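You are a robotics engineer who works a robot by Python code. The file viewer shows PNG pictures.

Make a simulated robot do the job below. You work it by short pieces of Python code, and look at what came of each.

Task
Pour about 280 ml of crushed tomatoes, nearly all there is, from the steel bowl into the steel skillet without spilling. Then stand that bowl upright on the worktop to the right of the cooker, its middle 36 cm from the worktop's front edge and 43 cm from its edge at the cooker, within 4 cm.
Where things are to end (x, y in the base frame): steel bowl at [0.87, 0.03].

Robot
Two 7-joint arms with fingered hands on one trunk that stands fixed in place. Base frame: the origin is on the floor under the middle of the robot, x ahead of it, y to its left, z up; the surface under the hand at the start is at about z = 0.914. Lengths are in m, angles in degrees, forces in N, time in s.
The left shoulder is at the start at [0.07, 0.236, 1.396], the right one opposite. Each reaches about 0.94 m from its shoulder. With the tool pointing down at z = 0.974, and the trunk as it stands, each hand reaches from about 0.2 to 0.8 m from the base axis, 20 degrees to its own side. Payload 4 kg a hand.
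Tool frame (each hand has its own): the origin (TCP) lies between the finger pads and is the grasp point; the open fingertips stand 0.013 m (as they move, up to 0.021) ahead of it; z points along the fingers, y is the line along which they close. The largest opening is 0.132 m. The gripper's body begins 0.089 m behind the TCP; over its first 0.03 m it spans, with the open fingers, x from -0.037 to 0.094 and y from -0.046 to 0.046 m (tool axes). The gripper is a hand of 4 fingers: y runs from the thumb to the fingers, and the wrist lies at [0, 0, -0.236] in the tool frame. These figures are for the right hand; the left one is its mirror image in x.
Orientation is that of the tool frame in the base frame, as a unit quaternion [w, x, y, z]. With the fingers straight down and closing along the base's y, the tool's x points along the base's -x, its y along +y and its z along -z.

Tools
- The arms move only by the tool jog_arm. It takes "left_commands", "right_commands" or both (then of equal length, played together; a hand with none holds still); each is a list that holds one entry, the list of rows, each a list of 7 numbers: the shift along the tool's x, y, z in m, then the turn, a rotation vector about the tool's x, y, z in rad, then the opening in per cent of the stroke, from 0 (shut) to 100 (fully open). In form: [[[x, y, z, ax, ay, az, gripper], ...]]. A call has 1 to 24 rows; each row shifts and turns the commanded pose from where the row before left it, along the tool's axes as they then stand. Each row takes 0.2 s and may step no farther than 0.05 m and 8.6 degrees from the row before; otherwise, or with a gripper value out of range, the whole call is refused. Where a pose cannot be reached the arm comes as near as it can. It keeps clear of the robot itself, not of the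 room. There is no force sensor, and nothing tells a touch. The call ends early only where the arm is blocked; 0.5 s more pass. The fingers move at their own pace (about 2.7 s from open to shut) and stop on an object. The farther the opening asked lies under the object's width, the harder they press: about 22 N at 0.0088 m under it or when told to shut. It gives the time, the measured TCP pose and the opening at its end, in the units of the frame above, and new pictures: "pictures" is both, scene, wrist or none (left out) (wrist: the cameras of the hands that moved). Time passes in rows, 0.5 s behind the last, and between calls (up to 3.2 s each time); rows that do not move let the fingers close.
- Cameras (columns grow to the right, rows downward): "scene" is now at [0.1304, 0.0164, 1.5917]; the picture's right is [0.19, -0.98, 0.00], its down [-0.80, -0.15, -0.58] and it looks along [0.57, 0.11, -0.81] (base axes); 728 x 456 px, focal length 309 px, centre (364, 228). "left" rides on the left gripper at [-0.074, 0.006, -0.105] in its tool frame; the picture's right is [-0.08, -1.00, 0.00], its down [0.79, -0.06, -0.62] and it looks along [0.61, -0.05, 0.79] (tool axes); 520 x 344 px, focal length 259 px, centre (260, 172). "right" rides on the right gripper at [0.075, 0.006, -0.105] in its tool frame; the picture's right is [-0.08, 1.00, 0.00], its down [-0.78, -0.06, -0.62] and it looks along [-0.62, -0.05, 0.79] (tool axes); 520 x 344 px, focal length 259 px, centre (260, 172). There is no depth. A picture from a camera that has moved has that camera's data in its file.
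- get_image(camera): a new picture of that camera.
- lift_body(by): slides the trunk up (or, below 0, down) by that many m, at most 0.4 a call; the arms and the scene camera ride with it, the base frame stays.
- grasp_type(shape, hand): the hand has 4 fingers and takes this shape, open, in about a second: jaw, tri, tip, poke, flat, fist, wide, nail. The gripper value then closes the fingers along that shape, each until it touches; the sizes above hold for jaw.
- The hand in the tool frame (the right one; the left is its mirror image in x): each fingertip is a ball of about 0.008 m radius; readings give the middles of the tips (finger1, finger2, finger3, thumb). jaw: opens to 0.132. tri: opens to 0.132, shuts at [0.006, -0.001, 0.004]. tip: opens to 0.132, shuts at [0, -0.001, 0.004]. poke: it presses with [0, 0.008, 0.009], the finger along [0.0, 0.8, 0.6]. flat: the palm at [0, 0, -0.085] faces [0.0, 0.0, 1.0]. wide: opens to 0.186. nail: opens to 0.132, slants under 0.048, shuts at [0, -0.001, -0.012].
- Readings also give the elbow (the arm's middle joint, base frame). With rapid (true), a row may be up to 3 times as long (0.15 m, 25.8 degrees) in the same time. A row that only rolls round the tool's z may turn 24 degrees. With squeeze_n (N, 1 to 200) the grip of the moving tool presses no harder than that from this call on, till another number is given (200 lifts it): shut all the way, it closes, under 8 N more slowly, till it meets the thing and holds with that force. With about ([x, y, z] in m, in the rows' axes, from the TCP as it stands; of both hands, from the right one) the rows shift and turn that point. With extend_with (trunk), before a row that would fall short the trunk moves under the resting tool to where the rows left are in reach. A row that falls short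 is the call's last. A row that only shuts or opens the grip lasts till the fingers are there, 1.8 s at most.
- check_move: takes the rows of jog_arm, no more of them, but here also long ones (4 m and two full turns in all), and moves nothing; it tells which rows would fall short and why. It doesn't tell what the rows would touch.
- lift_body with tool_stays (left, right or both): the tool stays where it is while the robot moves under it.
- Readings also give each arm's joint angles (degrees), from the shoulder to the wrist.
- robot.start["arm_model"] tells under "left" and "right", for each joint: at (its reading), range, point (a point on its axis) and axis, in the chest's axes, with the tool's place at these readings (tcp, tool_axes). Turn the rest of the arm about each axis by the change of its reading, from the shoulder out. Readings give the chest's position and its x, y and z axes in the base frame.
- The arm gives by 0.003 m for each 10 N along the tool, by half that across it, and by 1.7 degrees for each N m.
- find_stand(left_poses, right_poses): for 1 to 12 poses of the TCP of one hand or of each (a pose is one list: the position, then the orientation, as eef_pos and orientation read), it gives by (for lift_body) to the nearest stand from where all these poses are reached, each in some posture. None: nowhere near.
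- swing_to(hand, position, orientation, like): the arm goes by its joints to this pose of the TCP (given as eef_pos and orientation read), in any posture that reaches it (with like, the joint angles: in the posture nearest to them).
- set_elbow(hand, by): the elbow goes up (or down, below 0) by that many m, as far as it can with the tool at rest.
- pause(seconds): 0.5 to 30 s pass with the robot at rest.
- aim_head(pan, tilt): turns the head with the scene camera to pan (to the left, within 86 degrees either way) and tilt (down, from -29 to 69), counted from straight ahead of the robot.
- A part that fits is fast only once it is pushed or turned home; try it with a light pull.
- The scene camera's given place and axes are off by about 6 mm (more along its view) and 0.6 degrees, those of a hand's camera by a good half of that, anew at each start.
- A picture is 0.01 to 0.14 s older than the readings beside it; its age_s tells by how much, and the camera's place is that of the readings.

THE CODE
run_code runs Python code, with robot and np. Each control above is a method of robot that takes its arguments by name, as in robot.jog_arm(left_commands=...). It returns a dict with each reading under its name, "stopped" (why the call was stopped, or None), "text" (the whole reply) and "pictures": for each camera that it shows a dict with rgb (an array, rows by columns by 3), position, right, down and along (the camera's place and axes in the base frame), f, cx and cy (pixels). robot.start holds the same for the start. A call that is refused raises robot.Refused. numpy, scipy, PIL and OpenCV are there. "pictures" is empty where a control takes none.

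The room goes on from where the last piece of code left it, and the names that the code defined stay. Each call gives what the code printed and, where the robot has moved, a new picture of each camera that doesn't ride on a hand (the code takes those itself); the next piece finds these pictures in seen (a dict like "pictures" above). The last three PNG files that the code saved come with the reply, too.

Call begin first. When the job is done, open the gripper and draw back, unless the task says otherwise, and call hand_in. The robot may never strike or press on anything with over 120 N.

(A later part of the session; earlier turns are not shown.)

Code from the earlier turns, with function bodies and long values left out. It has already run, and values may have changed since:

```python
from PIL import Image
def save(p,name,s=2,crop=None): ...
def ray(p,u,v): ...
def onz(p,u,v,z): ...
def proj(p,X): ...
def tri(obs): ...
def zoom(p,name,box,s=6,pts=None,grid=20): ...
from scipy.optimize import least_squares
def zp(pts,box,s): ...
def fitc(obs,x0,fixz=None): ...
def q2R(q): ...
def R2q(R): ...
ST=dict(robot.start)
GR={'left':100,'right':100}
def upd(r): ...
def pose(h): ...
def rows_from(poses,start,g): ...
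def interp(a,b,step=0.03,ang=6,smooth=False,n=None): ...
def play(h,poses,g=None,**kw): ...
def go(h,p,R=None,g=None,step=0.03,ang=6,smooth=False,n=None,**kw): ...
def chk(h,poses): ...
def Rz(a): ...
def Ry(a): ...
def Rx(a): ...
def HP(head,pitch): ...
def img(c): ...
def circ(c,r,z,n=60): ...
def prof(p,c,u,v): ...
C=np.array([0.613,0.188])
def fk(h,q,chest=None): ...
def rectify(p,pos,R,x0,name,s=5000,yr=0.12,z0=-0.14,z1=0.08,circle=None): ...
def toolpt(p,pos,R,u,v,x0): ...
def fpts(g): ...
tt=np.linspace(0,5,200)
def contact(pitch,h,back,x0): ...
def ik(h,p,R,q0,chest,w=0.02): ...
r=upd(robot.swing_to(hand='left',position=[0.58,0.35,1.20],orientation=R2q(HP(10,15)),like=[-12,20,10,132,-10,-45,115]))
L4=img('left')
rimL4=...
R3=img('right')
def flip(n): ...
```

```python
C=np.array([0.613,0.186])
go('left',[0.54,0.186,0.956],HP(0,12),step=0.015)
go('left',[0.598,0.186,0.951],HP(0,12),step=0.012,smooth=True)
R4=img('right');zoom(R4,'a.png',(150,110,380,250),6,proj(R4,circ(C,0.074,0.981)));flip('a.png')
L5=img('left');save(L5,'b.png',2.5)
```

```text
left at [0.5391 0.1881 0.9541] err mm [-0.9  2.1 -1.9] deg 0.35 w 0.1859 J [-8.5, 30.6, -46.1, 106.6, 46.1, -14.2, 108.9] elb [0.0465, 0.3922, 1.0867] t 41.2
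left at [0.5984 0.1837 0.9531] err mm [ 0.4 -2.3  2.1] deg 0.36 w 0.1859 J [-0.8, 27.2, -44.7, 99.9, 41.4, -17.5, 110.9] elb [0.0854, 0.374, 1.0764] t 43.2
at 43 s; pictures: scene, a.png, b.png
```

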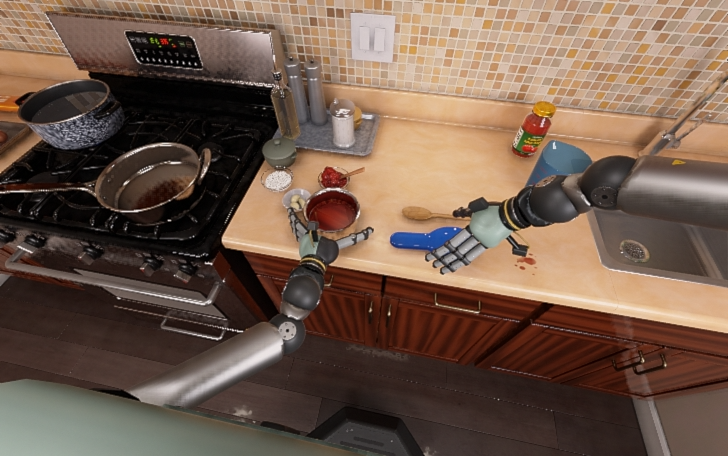

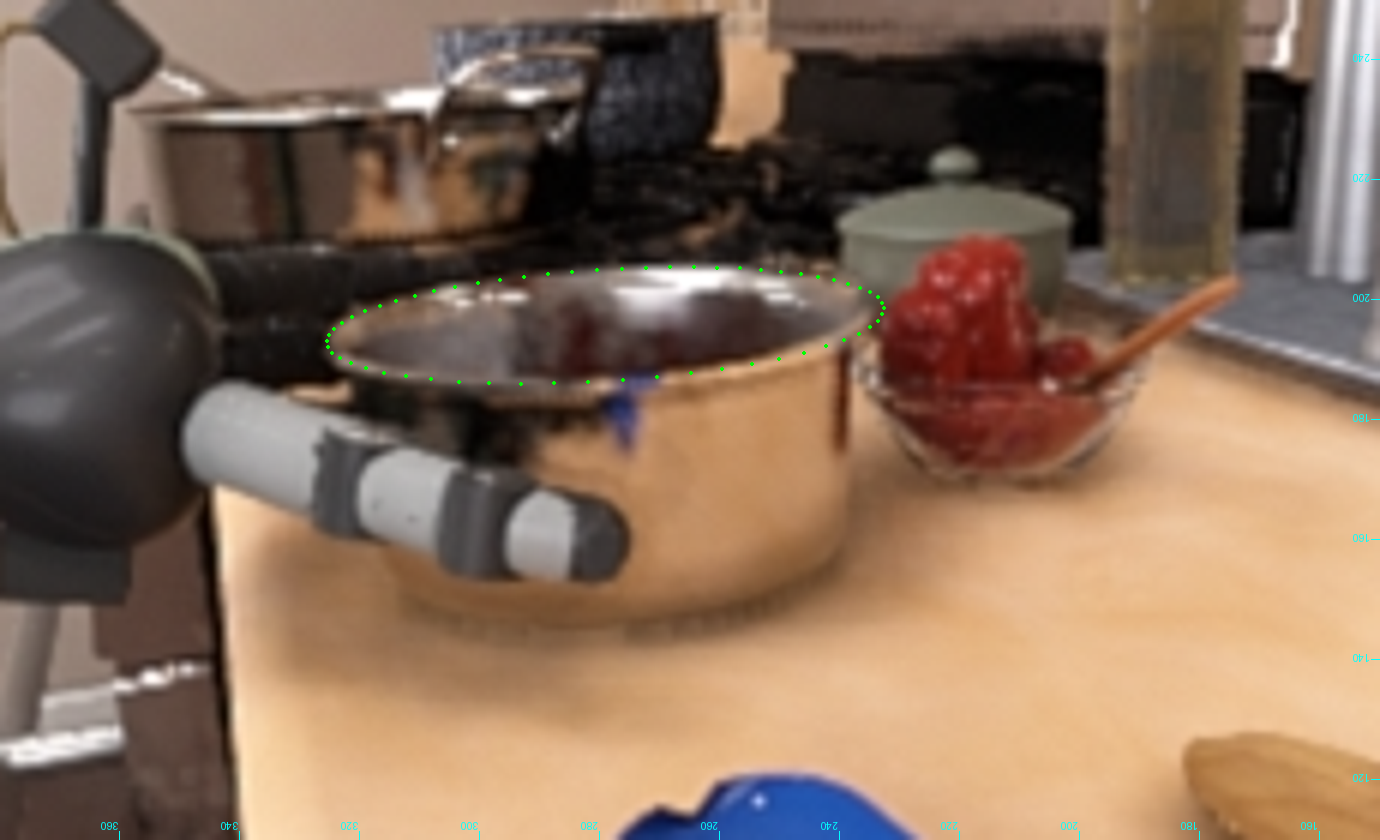

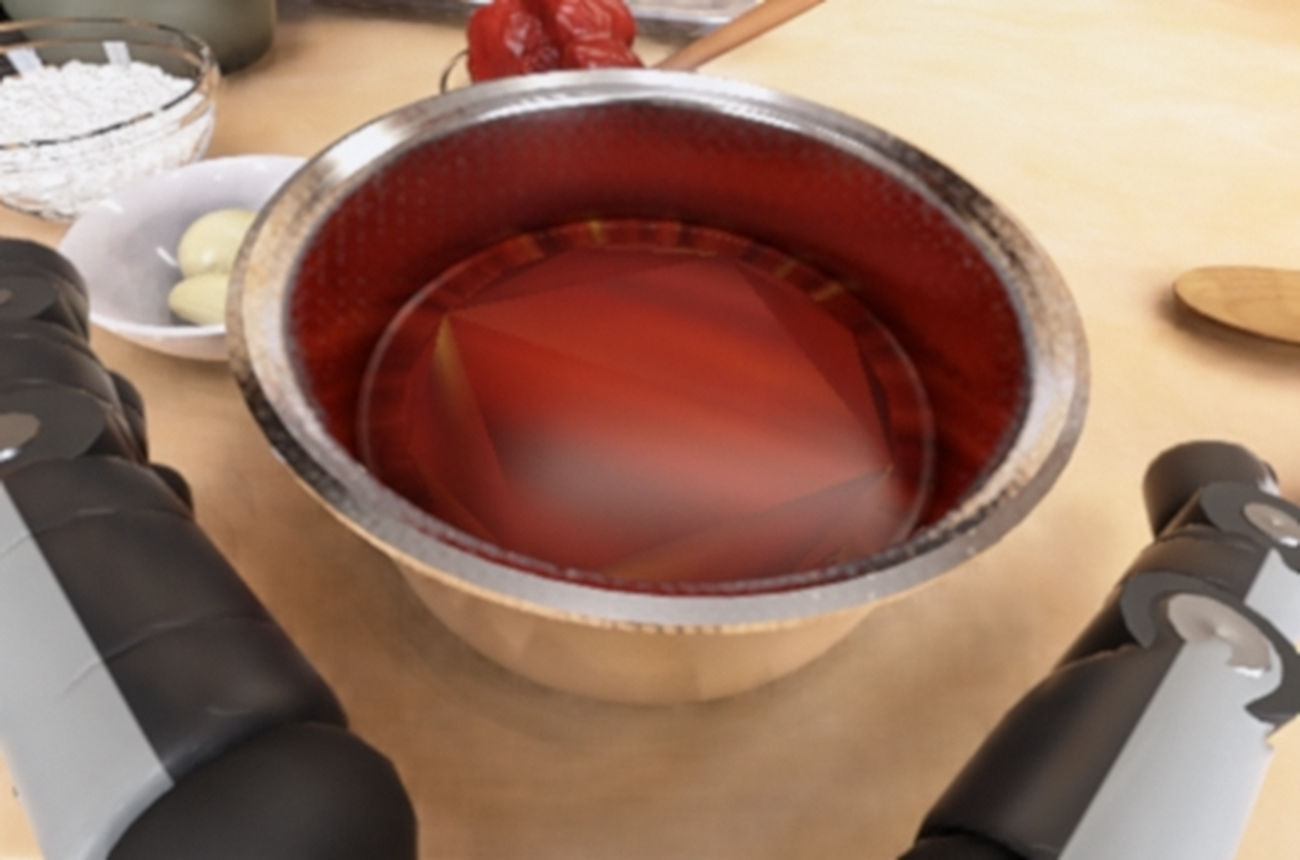

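```python
rimL5=zp([(226,320),(255,215),(350,132),(470,85),(620,68),(780,90),(930,155),(1050,260),(1090,370),(1060,480),(960,568),(830,615),(690,632),(520,607),(370,540),(265,440)],(0,0),2.5)
print(fitc([(L4,rimL4),(L5,rimL5)],[0.61,0.19,0.98,0.07]))
print(fitc([(L5,rimL5)],[0.61,0.19,0.98,0.07],0.9805))
def tips(h='left'):
    p,R=pose(h);return np.array(ST[h+'_fingertips'])@R.T+p
def grip(g,n=1,h='left',**kw):
    GR[h]=g;r=upd(robot.jog_arm(**{h+'_commands':[[[0,0,0,0,0,0,g]]*n]},**kw))
    print(g,'w',ST[h+'_grip_width'],ST[h+'_fingertips'],ST[h+'_eef_pos']);return r
r=upd(robot.jog_arm(left_commands=[[[0.002,0.001,0,0,0,0,100]]]))
grip(88)
grip(80,squeeze_n=6)
L6=img('left');save(L6,'b.png',2.5)
```

```text
(array([0.61419335, 0.1828942 , 0.979566  , 0.07305878]), np.float64(0.0032051139469528173))
(array([0.6124592 , 0.1831595 , 0.97546112, 0.07167407]), np.float64(0.001379716440821313))
88 w 0.165 [[-0.0227, 0.0892, -0.0052], [0.0001, 0.0896, -0.0055], [0.0221, 0.0884, -0.005], [0.0, -0.0912, -0.0062]] [0.5984, 0.1849, 0.9508]
80 w 0.1464 [[-0.0235, 0.0827, -0.0002], [0.0002, 0.083, 0.0003], [0.0225, 0.0829, -0.0001], [0.0002, -0.0839, -0.0006]] [0.5984, 0.1849, 0.9507]
at 46 s; pictures: scene, b.png
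```

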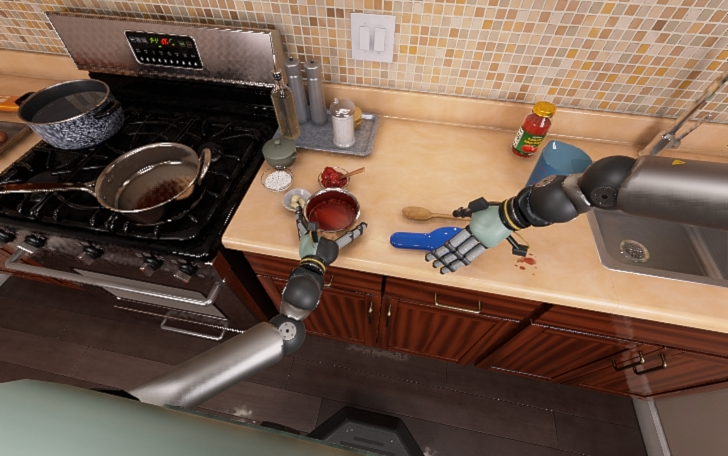

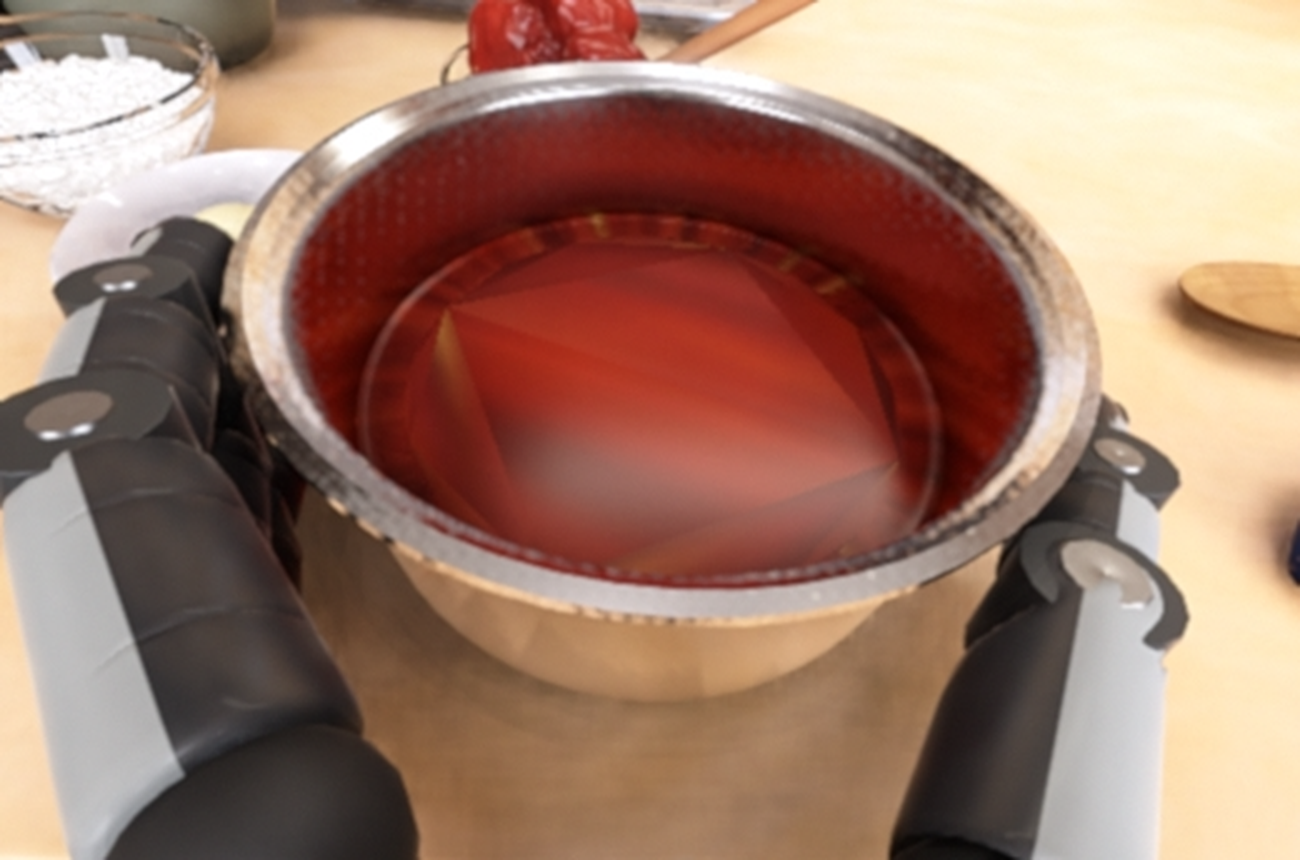

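```python
grip(0,squeeze_n=6)
grip(0,4)
print(tips().round(4))
L7=img('left');save(L7,'b.png',2.5)
R5=img('right');zoom(R5,'a.png',(150,110,380,250),6,proj(R5,circ(C,0.074,0.981)));flip('a.png')
```

```text
0 w 0.124 [[-0.0227, 0.077, 0.0027], [-0.0001, 0.0703, 0.0049], [0.0231, 0.0672, 0.0049], [0.0001, -0.071, 0.0036]] [0.598, 0.185, 0.9507]
0 w 0.1235 [[-0.0227, 0.077, 0.0027], [-0.0001, 0.0703, 0.0049], [0.0231, 0.0672, 0.0049], [0.0001, -0.0724, 0.0042]] [0.5981, 0.1852, 0.9507]
[[0.6051 0.2622 0.9726]
 [0.6025 0.2555 0.95  ]
 [0.5977 0.2525 0.9273]
 [0.6026 0.1128 0.9495]]
at 49 s; pictures: scene, b.png, a.png
```

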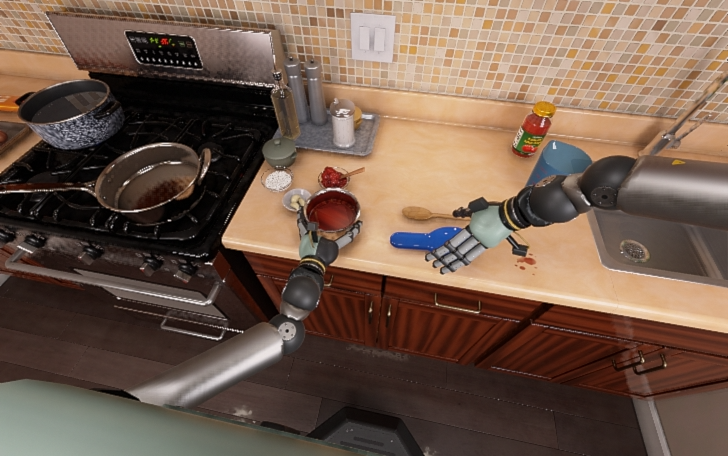

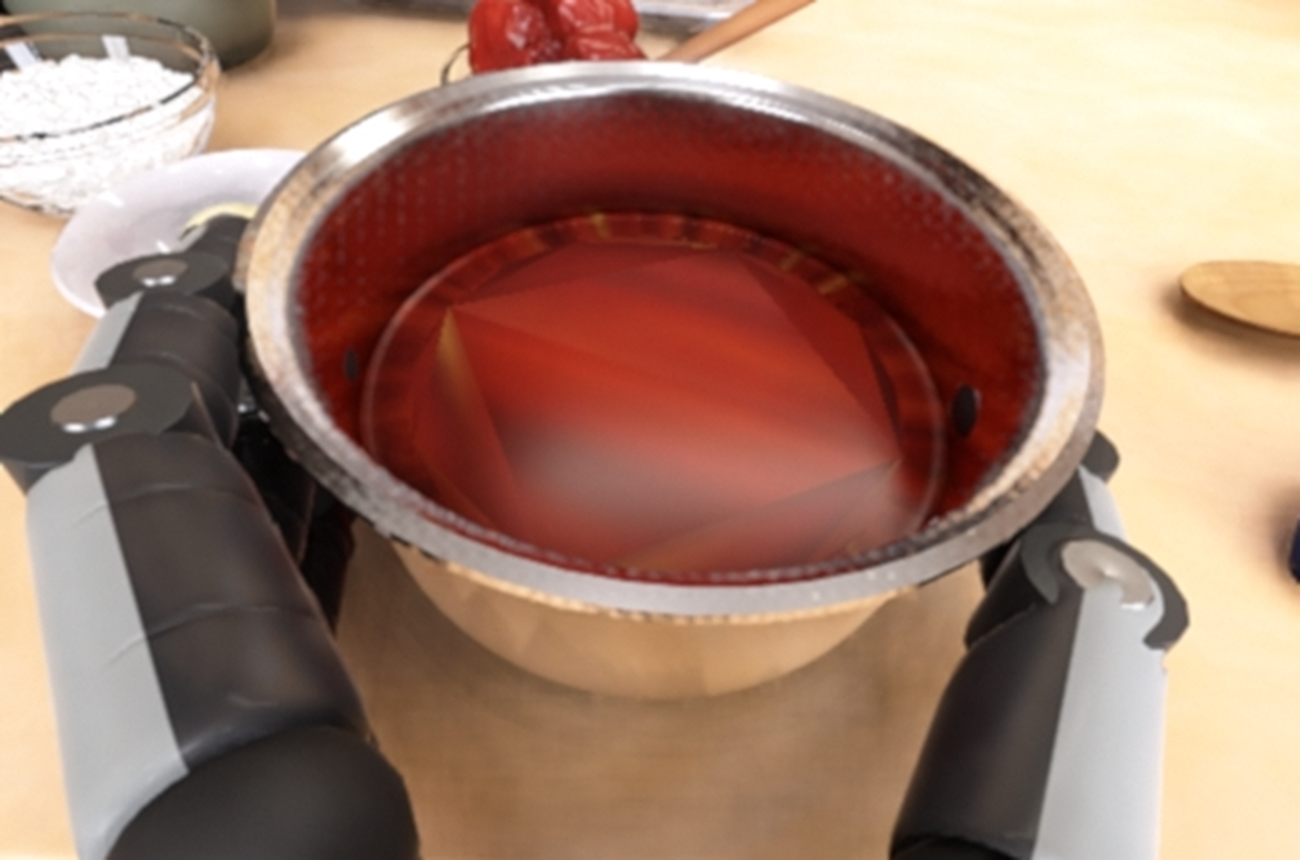

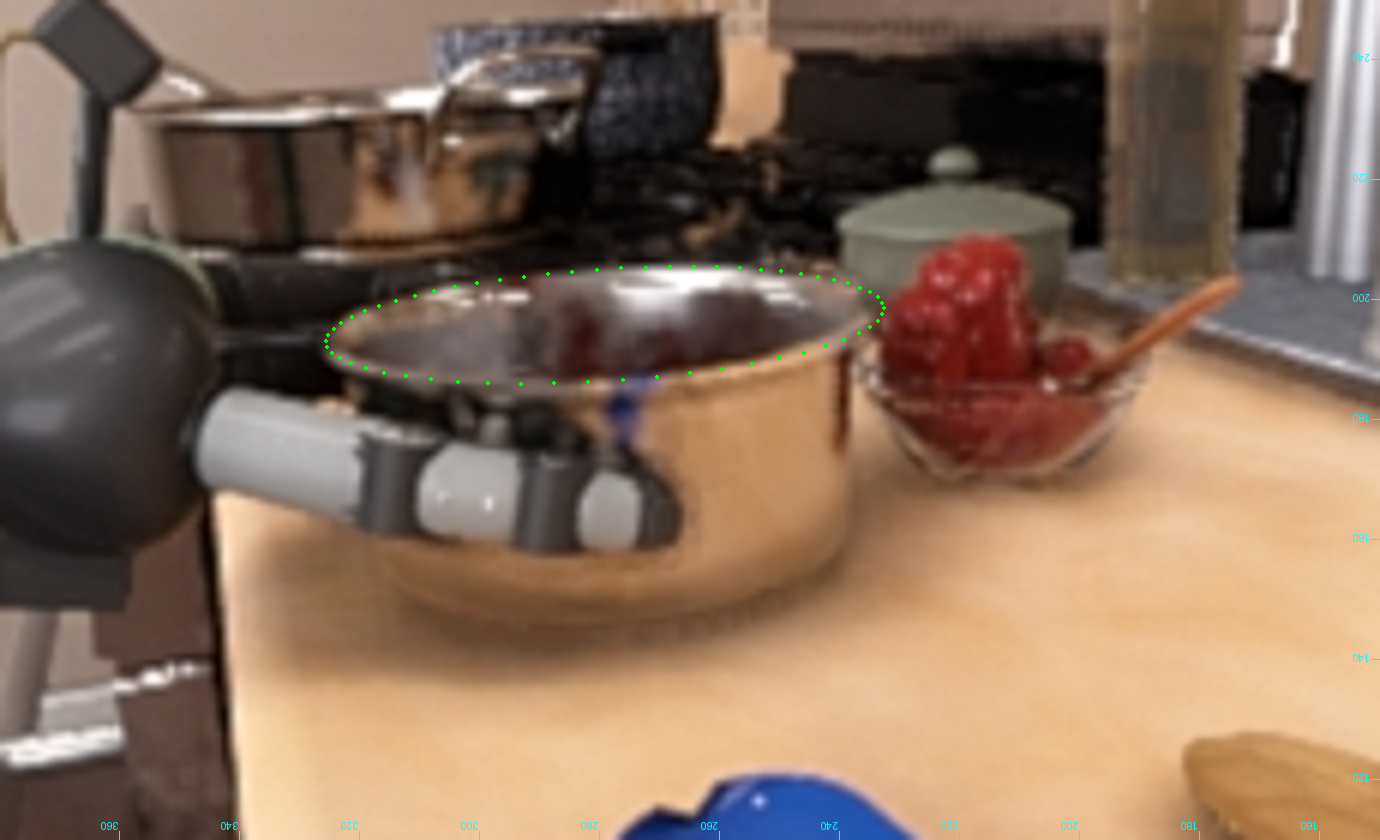

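```python
grip(0,4,squeeze_n=14)
grip(0,4,squeeze_n=200)
L8=img('left')
P_grasp=pose('left')
go('left',P_grasp[0]+[0,0,0.015],step=0.005)
print(ST['left_fingertips'])
L9=img('left')
def pair(a,b,name,s=1.4):
    im=np.hstack([a['rgb'],b['rgb']]).astype('uint8');im=Image.fromarray(im);im.resize((int(im.width*s),int(im.height*s)),Image.BICUBIC).save(name)
pair(L8,L9,'b.png')
R6=img('right');zoom(R6,'a.png',(150,110,380,250),6,proj(R6,circ(C,0.074,0.981+pose('left')[0][2]-P_grasp[0][2])));flip('a.png')
```

```text
0 w 0.1209 [[-0.0233, 0.0746, 0.0038], [-0.0003, 0.0686, 0.0042], [0.0231, 0.0658, 0.0053], [0.0002, -0.0708, 0.003]] [0.5983, 0.1854, 0.9505]
0 w 0.1197 [[-0.0227, 0.0735, 0.0033], [-0.0003, 0.0686, 0.0042], [0.0231, 0.0658, 0.0053], [-0.0003, -0.07, 0.0038]] [0.5981, 0.1852, 0.9505]
left at [0.5995 0.1856 0.9665] err mm [1.4 0.4 1. ] deg 0.41 w 0.1189 J [-1.0, 27.9, -44.0, 102.5, 41.2, -19.5, 109.9] elb [0.0886, 0.3809, 1.0773] t 51.8
[[-0.0222, 0.0726, 0.0046], [0.0002, 0.0671, 0.0045], [0.023, 0.065, 0.0056], [-0.0001, -0.0673, 0.0038]]
at 52 s; pictures: scene, b.png, a.png
```

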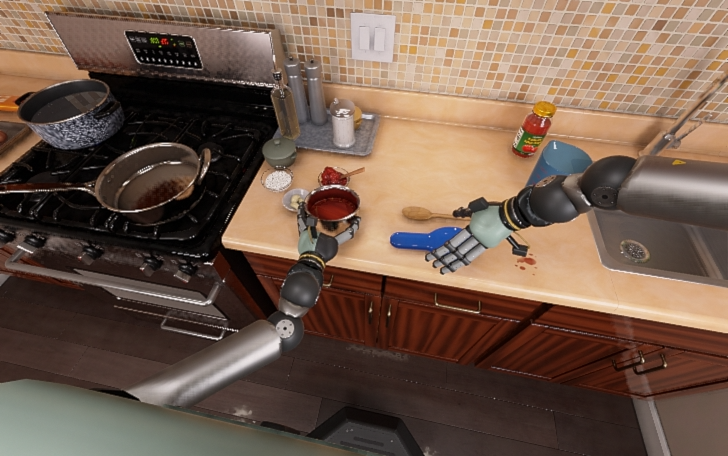

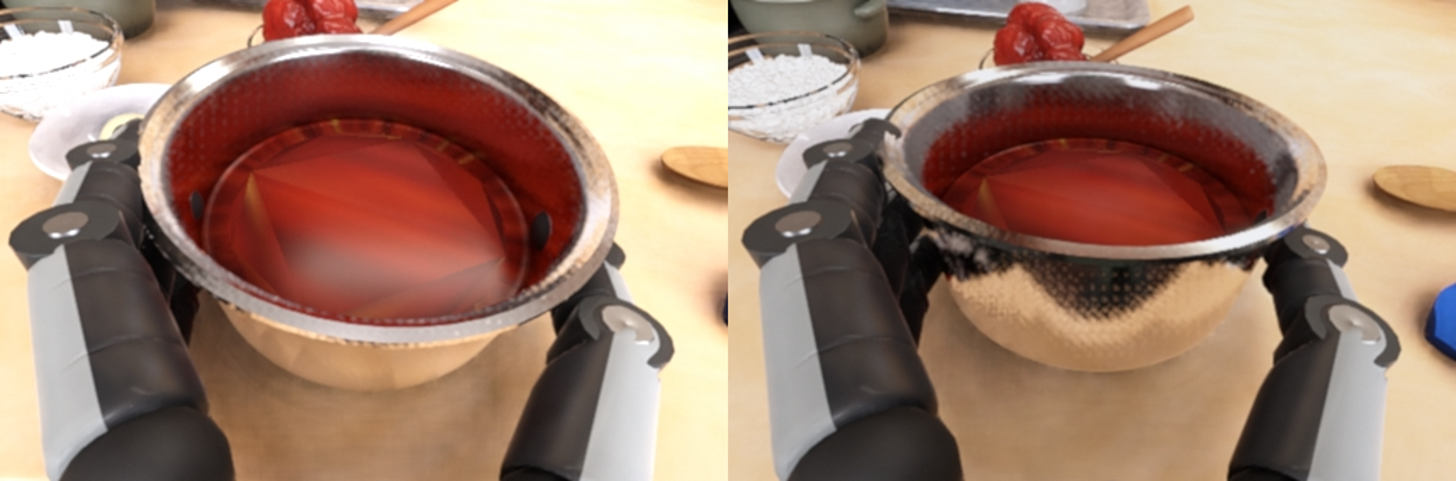

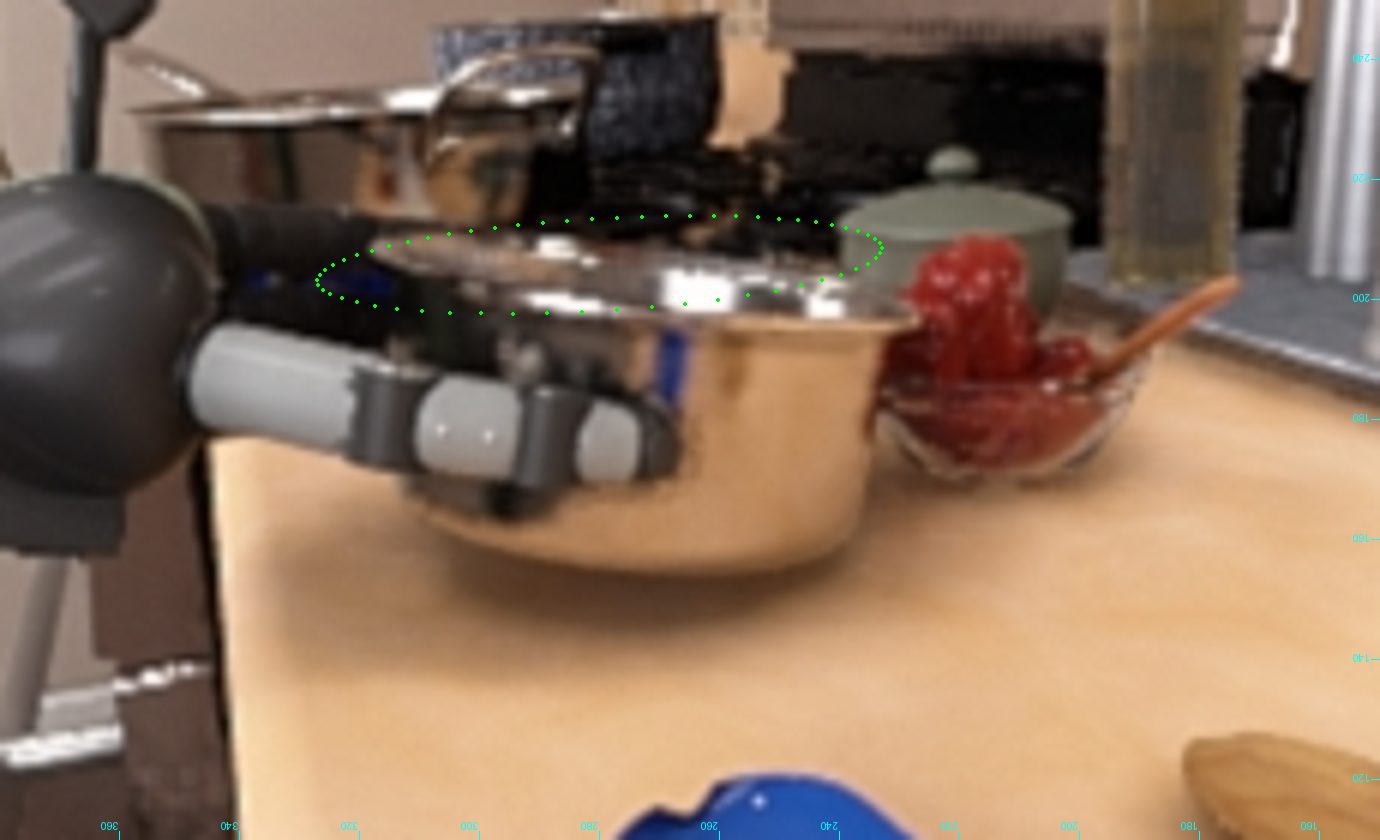

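```python
upd(robot.pause(seconds=3));print(ST['left_fingertips'],ST['left_grip_width'])
L10=img('left');pair(L9,L10,'b.png');save(L10,'a.png',2.5)
```

```text
[[-0.0232, 0.0731, 0.0039], [0.0002, 0.0671, 0.0045], [0.023, 0.065, 0.0056], [-0.0001, -0.0673, 0.0038]] 0.1176
at 55 s; pictures: scene, b.png, a.png
```

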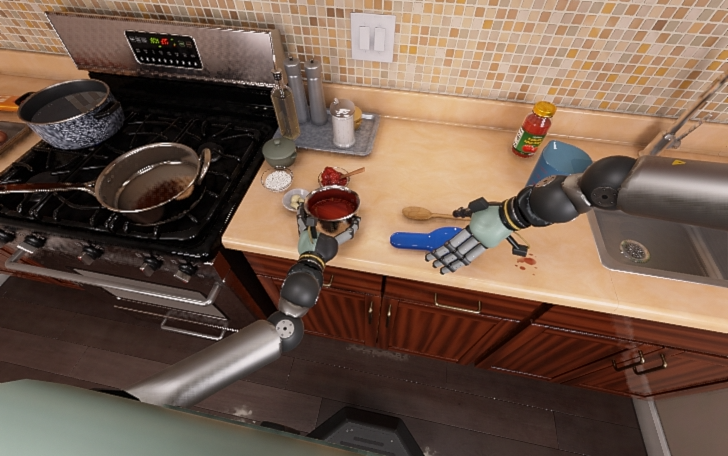

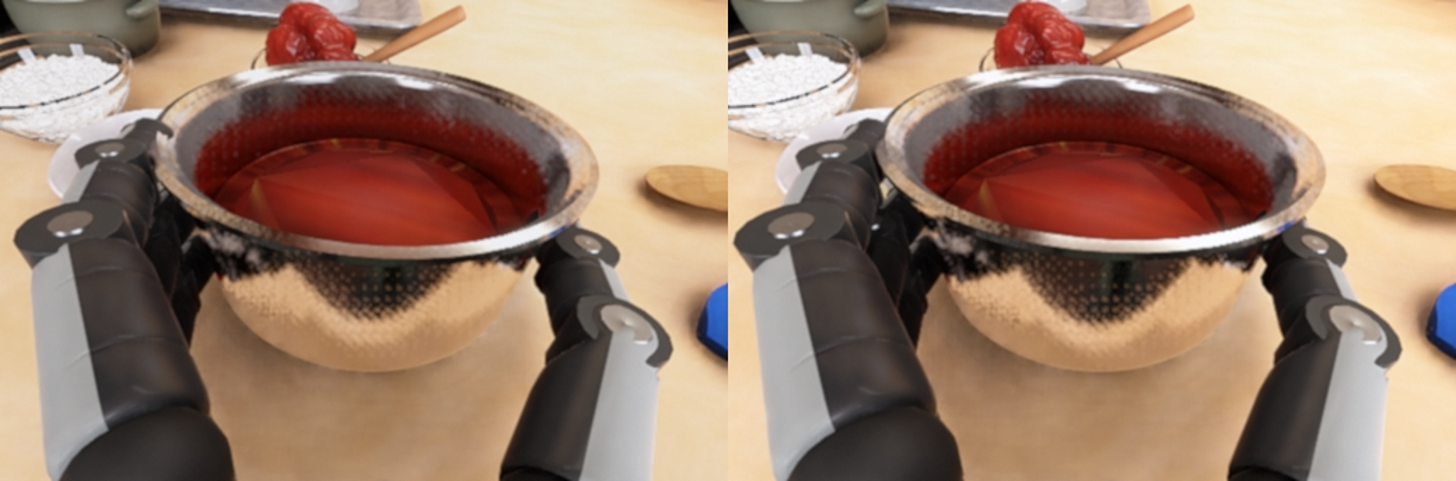

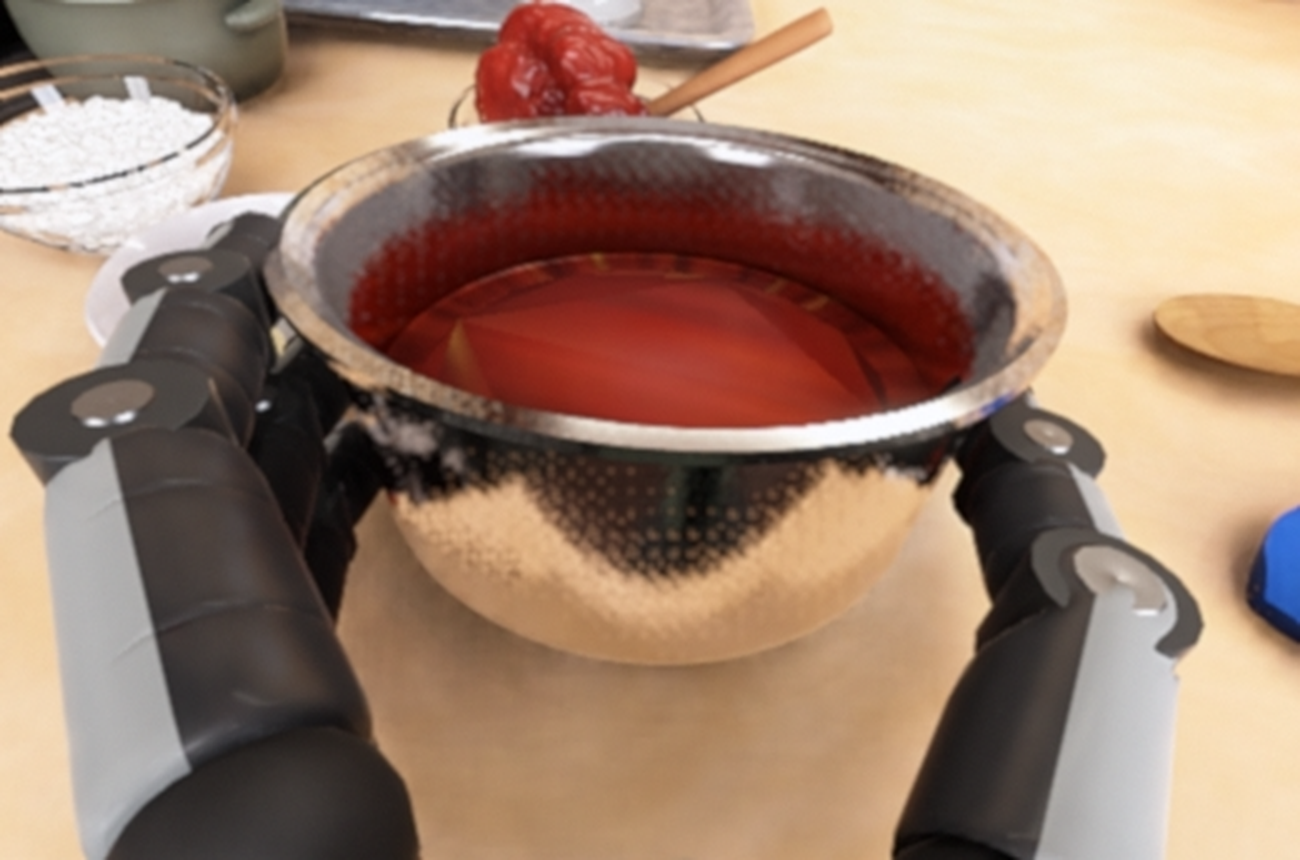

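```python
def fit3(p,pts,R_,pos_,rad=0.0725,x0=(-0.03,0,0.012,0,0)):
    # rim centre and axis in the tool frame
    rays=[ray(p,u,v) for u,v in pts]
    def ax(x):
        n=np.array([-1,x[3],x[4]]);return n/np.linalg.norm(n)
    def res(x):
        n=ax(x);out=[]
        for o,d in rays:
            o=R_.T@(o-pos_);d=R_.T@d;X=o+d*((x[:3]-o)@n)/(d@n);out.append(np.linalg.norm(X-x[:3])-rad)
        return out
    r=least_squares(res,x0);c=r.x[:3];n=ax(r.x)
    print('rim c tool',c.round(4),'axis tool: side %.1f fwd %.1f'%(np.degrees(np.arcsin(n[1])),np.degrees(np.arcsin(n[2]))),'mid',(c-0.035*n).round(4),'| base c',(pos_+R_@c).round(4),'axis',(R_@n).round(3),'res',np.abs(r.fun).max().round(4))
    return c,n
rimL7=zp([(240,300),(262,210),(355,127),(470,78),(620,61),(780,82),(935,148),(1060,255),(1104,365),(1075,472),(975,558),(840,607),(690,623),(520,598),(380,530),(275,430)],(0,0),2.5)
fit3(L7,rimL7,P_grasp[1],P_grasp[0])
rimL10=zp([(266,265),(290,203),(380,150),(500,121),(630,115),(790,135),(930,180),(1030,245),(1068,312),(1040,378),(950,425),(830,448),(700,453),(540,438),(400,400),(305,340)],(0,0),2.5)
pos,R=pose('left');c,n=fit3(L10,rimL10,R,pos)
nb=R@n;cb=pos+R@c;print('lowest',cb[2]-0.066*nb[2]-0.06*np.hypot(*nb[:2]))
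```

```text
rim c tool [-0.0288 -0.0032  0.0101] axis tool: side -0.4 fwd -13.2 mid [ 0.0052 -0.0029  0.018 ] | base c [0.6139 0.182  0.9766] axis [-0.022 -0.011  1.   ] res 0.001
rim c tool [-0.0263 -0.003   0.0248] axis tool: side 0.7 fwd -1.9 mid [ 0.0086 -0.0035  0.0259] | base c [0.6293 0.1827 0.9866] axis [0.182 0.01  0.983] res 0.0009
lowest 0.9107852786799656
at 55 s; pictures: none, as the robot has not moved
```

```python
pos,R=P_grasp
def unflip(x,y): return 150+(1380-x)/6,110+(840-y)/6
for nm,x,y,y0 in(('boxfront',130,607,-0.012),('boxback',5,605,-0.012),('sphere bottom',90,555,-0.01),('front',220,340,0),('top',90,240,0)):
    o,d=ray(R5,*unflip(x,y));o=R.T@(o-pos);d=R.T@d;print(nm,(o+d*(y0-o[1])/d[1]).round(4))
go('left',[0.594,0.185,0.9545],HP(0,8),step=0.003,ang=1)
grip(0,3,squeeze_n=3)
R7=img('right');zoom(R7,'a.png',(150,110,400,250),5.5);flip('a.png')
```

```text
boxfront [ 0.0496 -0.012  -0.1071]
boxback [ 0.05   -0.012  -0.1354]
sphere bottom [ 0.0371 -0.01   -0.1171]
front [-0.0172  0.     -0.0903]
top [-0.0386  0.     -0.1215]
left at [0.5925 0.1849 0.9535] err mm [-1.5 -0.1 -1. ] deg 0.47 w 0.1176 J [-2.0, 26.8, -45.0, 97.7, 43.1, -10.5, 111.3] elb [0.083, 0.372, 1.0743] t 56.3
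0 w 0.1195 [[-0.0233, 0.0725, 0.0055], [0.0002, 0.0671, 0.0045], [0.023, 0.0637, 0.0054], [-0.0001, -0.0719, 0.0022]] [0.5926, 0.1853, 0.9533]
at 57 s; pictures: scene, a.png
```

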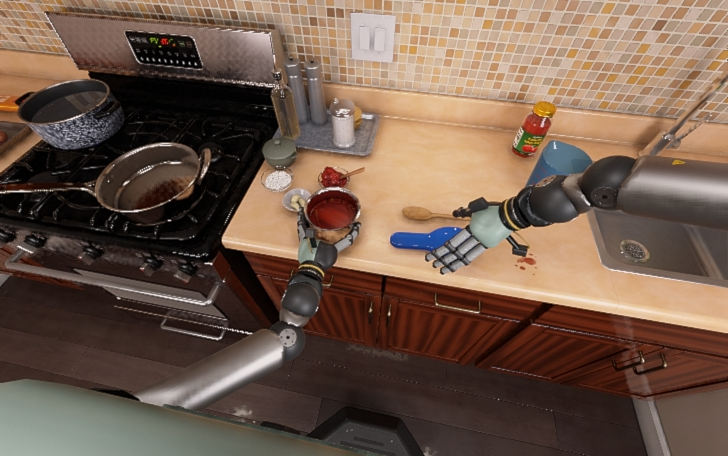

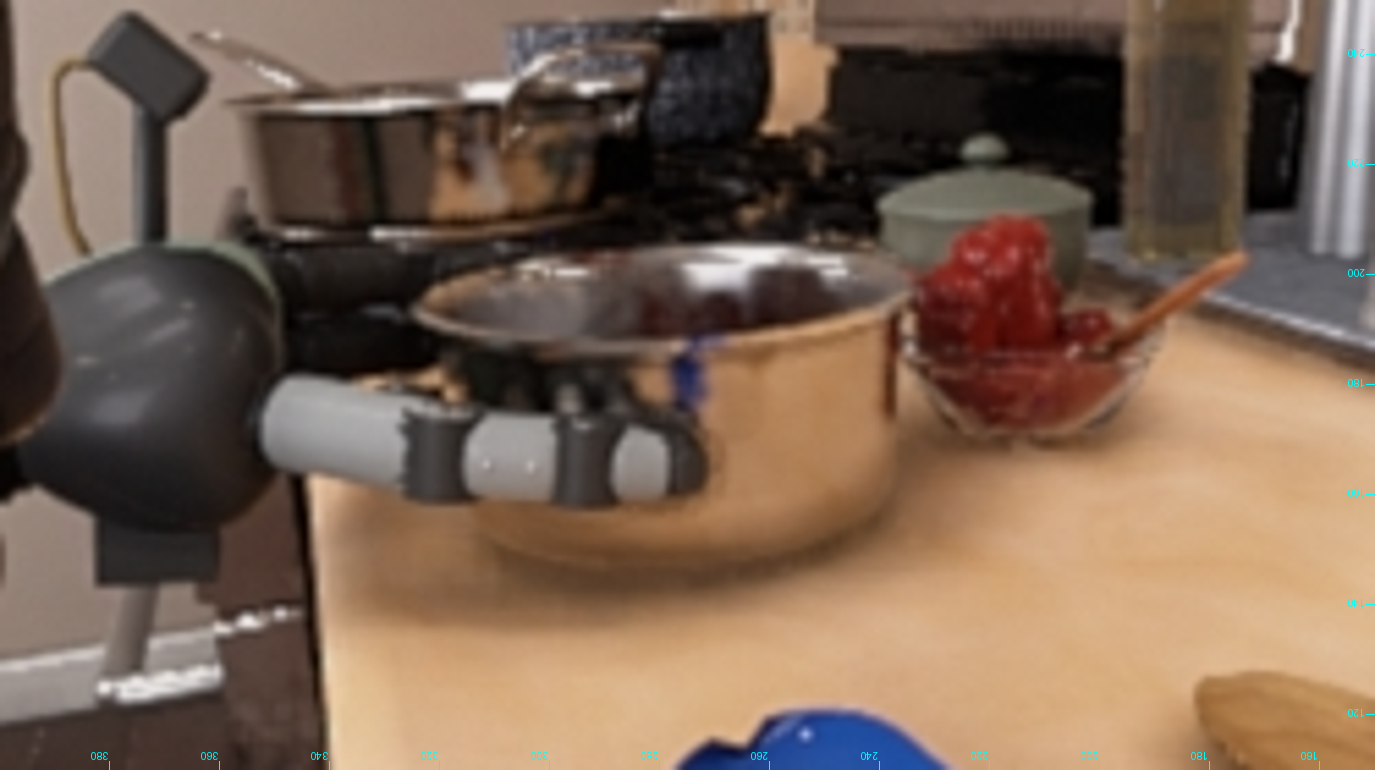

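```python
grip(78);grip(100)
L11=img('left');save(L11,'a.png',2.5)
from scipy.optimize import linprog
FK={100:[(0.024,-0.095),(0.064,-0.056),(0.086,-0.032),(0.102,-0.013)],82:[(0.024,-0.095),(0.058,-0.050),(0.075,-0.022),(0.084,-0.0005)],75:[(0.024,-0.095),(0.056,-0.048),(0.070,-0.019),(0.0768,0.004)],55:[(0.024,-0.095),(0.050,-0.046),(0.057,-0.018),(0.057,0.005)]}
prof2=np.array([(0.057,0.0),(0.0615,0.007),(0.064,0.03),(0.0655,0.058),(0.072,0.0645),(0.0715,0.066)])
PR=np.stack([np.interp(tt,range(6),prof2[:,0]),np.interp(tt,range(6),prof2[:,1])],1)
def contacts(pitch,h,back,x0,sg):
    R=HP(0,pitch)
    for g in np.arange(100,50,-0.5):
        F,rad,t=fpts(g);X=np.array([-back,0,h])+np.stack([np.full(len(F),x0),sg*F[:,0],F[:,1]],1)@R.T
        r=np.hypot(X[:,0],X[:,1]);rz=np.stack([r,X[:,2]],1);D=rz[:,None]-PR[None];d=np.linalg.norm(D,axis=2)-rad[:,None]
        if d.min()<=-0.0012:
            out=[]
            for a,b in((0,20),(20,40),(40,61)):
                i,j=np.unravel_index(d[a:b].argmin(),d[a:b].shape);i+=a
                if d[i,j]<=0:
                    e=np.r_[X[i,:2]/r[i],0];n=-(D[i,j,0]*e+[0,0,D[i,j,1]]);n/=np.linalg.norm(n)
                    out.append((e*PR[j,0]+[0,0,PR[j,1]],n,(F[i,1]+0.095)/0.1,t[i],g))
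            return out
    return []
def minmu(cs,gv,com,W):
    def feas(mu):
        cols=[];act=[]
        for fi,cl in enumerate(cs):
            for p,n,lev,_,_ in cl:
                a=np.cross(n,[0,0,1]);a/=np.linalg.norm(a);b=np.cross(n,a)
                for th in np.linspace(0,2*np.pi,12,endpoint=False):
                    f=n+mu*(a*np.cos(th)+b*np.sin(th));cols.append(np.r_[f,np.cross(p,f)]);v=np.zeros(4);v[fi]=abs(f[1])*lev;act.append(v)
        A=np.array(cols).T;B=np.array(act).T;w=-np.r_[W*gv,np.cross(com,W*gv)]
        lo=np.array([4,4,4,15.])*[len(c)>0 for c in cs];hi=np.array([9,9,9,23.])
        return linprog(np.zeros(A.shape[1]),A_ub=np.vstack([B,-B]),b_ub=np.r_[hi,-lo],A_eq=A,b_eq=w).status==0
    a,b=0.05,1.5
    for _ in range(7):
        m=(a+b)/2
        if feas(m): b=m
        else: a=m
    return round(b,2)
def ev(pitch,h,back):
    cs=[contacts(pitch,h,back,x,s) for x,s in((-0.023,1),(0,1),(0.023,1),(0,-1))]
    m=[minmu(cs,np.array([0,0,-1.]),np.array([0,0,0.018]),5.5),minmu(cs,np.array([0,-0.7,-0.7]),np.array([0,-0.015,0.025]),5),minmu(cs,np.array([0,-0.9,0.4]),np.array([0,0,0.025]),2.5)]
    print(pitch,h,back,m,[['g%d L%.1f az%.0f el%.0f'%(g,t,np.degrees(np.arctan2(n[0],abs(n[1]))),np.degrees(np.arcsin(n[2]))) for p,n,l,t,g in c] for c in cs[:3]])
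ev(12,0.0367,0.016)
for pitch,h in((0,0.034),(9,0.036),(5,0.046),(12,0.042),(12,0.047),(20,0.036),(20,0.043),(30,0.035),(12,0.052)):
    for back in(0.0,0.006,0.012): ev(pitch,h,back)
```

```text
78 w 0.1472 [[-0.023, 0.0825, 0.0011], [-0.0003, 0.0802, 0.0008], [0.0232, 0.08, 0.0006], [-0.0004, -0.0824, -0.0008]] [0.5927, 0.1848, 0.9534]
100 w 0.185 [[-0.0231, 0.1015, -0.0111], [0.0006, 0.1017, -0.0122], [0.0229, 0.101, -0.012], [0.0008, -0.1019, -0.0165]] [0.5926, 0.1848, 0.9534]
12 0.0367 0.016 [0.47, 0.45, 0.31] [['g79 L1.7 az30 el-6', 'g79 L2.0 az23 el7'], ['g68 L2.8 az13 el5'], ['g65 L3.0 az14 el7']]
0 0.034 0.0 [0.8, 0.78, 0.59] [['g82 L1.0 az43 el45', 'g82 L1.3 az33 el45'], ['g76 L1.5 az28 el4'], ['g71 L1.6 az26 el6', 'g71 L2.1 az15 el5']]
0 0.034 0.006 [0.38, 0.39, 0.38] [['g77 L1.6 az30 el46', 'g77 L2.0 az20 el44'], ['g71 L1.8 az25 el4', 'g71 L2.3 az15 el4'], ['g68 L1.9 az24 el5', 'g68 L2.5 az12 el6']]
0 0.034 0.012 [0.42, 0.41, 0.36] [['g73 L1.9 az28 el45', 'g73 L2.4 az17 el46'], ['g69 L2.7 az13 el4'], ['g66 L2.8 az11 el6']]
9 0.036 0.0 [0.66, 0.66, 0.57] [['g95 L0.9 az43 el-18', 'g95 L1.0 az39 el-18'], ['g77 L1.4 az30 el3'], ['g70 L1.7 az26 el4', 'g70 L2.2 az15 el7']]
9 0.036 0.006 [0.46, 0.45, 0.37] [['g87 L1.0 az44 el-17', 'g87 L1.2 az36 el-9'], ['g71 L1.8 az26 el0', 'g71 L2.2 az16 el4'], ['g67 L2.0 az24 el8', 'g67 L2.6 az13 el8']]
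9 0.036 0.012 [0.5, 0.47, 0.38] [['g82 L1.5 az33 el1'], ['g69 L2.0 az26 el2', 'g69 L2.6 az14 el5'], ['g66 L2.9 az11 el5']]
5 0.046 0.0 [0.59, 0.59, 0.59] [['g84 L1.0 az42 el-57', 'g84 L1.4 az30 el-55'], ['g77 L1.5 az29 el1'], ['g73 L1.6 az27 el8', 'g73 L2.0 az17 el6']]
5 0.046 0.006 [0.41, 0.39, 0.34] [['g80 L1.7 az27 el-49', 'g80 L2.0 az19 el-37'], ['g72 L1.8 az26 el2', 'g72 L2.2 az16 el5'], ['g69 L1.9 az24 el5', 'g69 L2.5 az13 el5']]
5 0.046 0.012 [0.39, 0.37, 0.31] [['g77 L1.9 az26 el-42', 'g77 L2.4 az16 el-35'], ['g70 L2.6 az15 el5'], ['g67 L2.8 az13 el6']]
12 0.042 0.0 [0.64, 0.63, 0.58] [['g86 L1.6 az24 el-53'], ['g78 L1.0 az42 el1', 'g78 L1.4 az31 el4'], ['g71 L1.7 az28 el5', 'g71 L2.1 az16 el4']]
12 0.042 0.006 [0.41, 0.39, 0.33] [['g83 L1.7 az25 el-44', 'g83 L2.0 az17 el-23'], ['g72 L1.7 az27 el1', 'g72 L2.1 az17 el4'], ['g68 L2.0 az25 el5', 'g68 L2.6 az14 el7']]
12 0.042 0.012 [0.39, 0.37, 0.29] [['g79 L1.8 az25 el-34', 'g79 L2.1 az18 el-18'], ['g69 L2.0 az26 el2', 'g69 L2.6 az15 el3'], ['g66 L2.9 az12 el7']]
12 0.047 0.0 [1.25, 1.26, 1.36] [['g78 L2.0 az13 el-78', 'g78 L2.4 az5 el-56'], ['g87 L0.8 az48 el35', 'g87 L1.0 az40 el44'], ['g72 L1.7 az28 el4', 'g72 L2.1 az17 el8']]
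12 0.047 0.006 [0.47, 0.45, 0.32] [['g77 L2.0 az17 el-72', 'g77 L2.6 az6 el-48'], ['g73 L1.0 az46 el45', 'g73 L1.7 az28 el4', 'g73 L2.1 az17 el4'], ['g68 L1.9 az26 el5', 'g68 L2.5 az15 el7']]
12 0.047 0.012 [0.44, 0.4, 0.3] [['g76 L2.7 az9 el-41'], ['g70 L2.0 az26 el1', 'g70 L2.6 az14 el3'], ['g67 L2.9 az13 el6']]
20 0.036 0.0 [1.5, 1.48, 1.5] [['g91 L1.5 az24 el-49'], ['g88 L0.6 az55 el33'], ['g69 L1.7 az28 el5', 'g69 L2.3 az16 el6']]
20 0.036 0.006 [0.46, 0.45, 0.4] [['g88 L1.5 az26 el-39'], ['g73 L1.6 az30 el2', 'g73 L2.0 az19 el3'], ['g66 L2.7 az14 el5']]
20 0.036 0.012 [0.42, 0.4, 0.33] [['g84 L1.6 az28 el-26'], ['g69 L1.9 az28 el3', 'g69 L2.5 az15 el2'], ['g65 L3.0 az13 el5']]
20 0.043 0.0 [0.84, 0.82, 0.73] [['g81 L2.0 az11 el-61', 'g81 L2.1 az7 el-44'], ['g96 L0.8 az47 el0', 'g96 L1.0 az39 el17'], ['g70 L1.7 az28 el2', 'g70 L2.2 az16 el7']]
20 0.043 0.006 [0.91, 0.89, 0.93] [['g80 L2.0 az15 el-57', 'g80 L2.2 az10 el-36'], ['g84 L0.9 az46 el19', 'g84 L1.0 az42 el29'], ['g67 L2.0 az27 el6', 'g67 L2.7 az14 el5']]
20 0.043 0.012 [0.41, 0.39, 0.29] [['g79 L2.0 az19 el-51', 'g79 L2.3 az13 el-30'], ['g70 L1.0 az48 el31', 'g70 L1.1 az45 el43', 'g70 L2.5 az15 el2'], ['g66 L3.0 az14 el6']]
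30 0.035 0.0 [0.79, 0.78, 0.68] [['g89 L1.8 az13 el-46'], ['g100 L0.8 az45 el-19', 'g100 L1.0 az37 el10'], ['g68 L1.7 az31 el6', 'g68 L2.3 az18 el5']]
30 0.035 0.006 [0.83, 0.83, 0.73] [['g87 L1.8 az17 el-41'], ['g92 L0.9 az46 el-2', 'g92 L1.0 az40 el18'], ['g65 L2.8 az15 el6']]
30 0.035 0.012 [0.93, 0.92, 0.96] [['g85 L1.8 az20 el-35', 'g85 L2.0 az15 el-16'], ['g80 L0.9 az47 el17', 'g80 L1.0 az44 el32'], ['g64 L3.0 az17 el6']]
12 0.052 0.0 [1.11, 1.05, 0.84] [[], ['g91 L0.9 az44 el4', 'g91 L1.0 az40 el10'], ['g72 L1.7 az27 el3', 'g72 L2.1 az16 el3']]
12 0.052 0.006 [1.1, 1.08, 0.93] [[], ['g83 L1.0 az45 el10', 'g83 L1.2 az39 el23'], ['g69 L1.9 az26 el4', 'g69 L2.6 az14 el2']]
12 0.052 0.012 [1.5, 1.5, 1.45] [[], ['g75 L1.4 az38 el38'], ['g67 L2.9 az13 el3']]
at 60 s; pictures: scene, a.png
```

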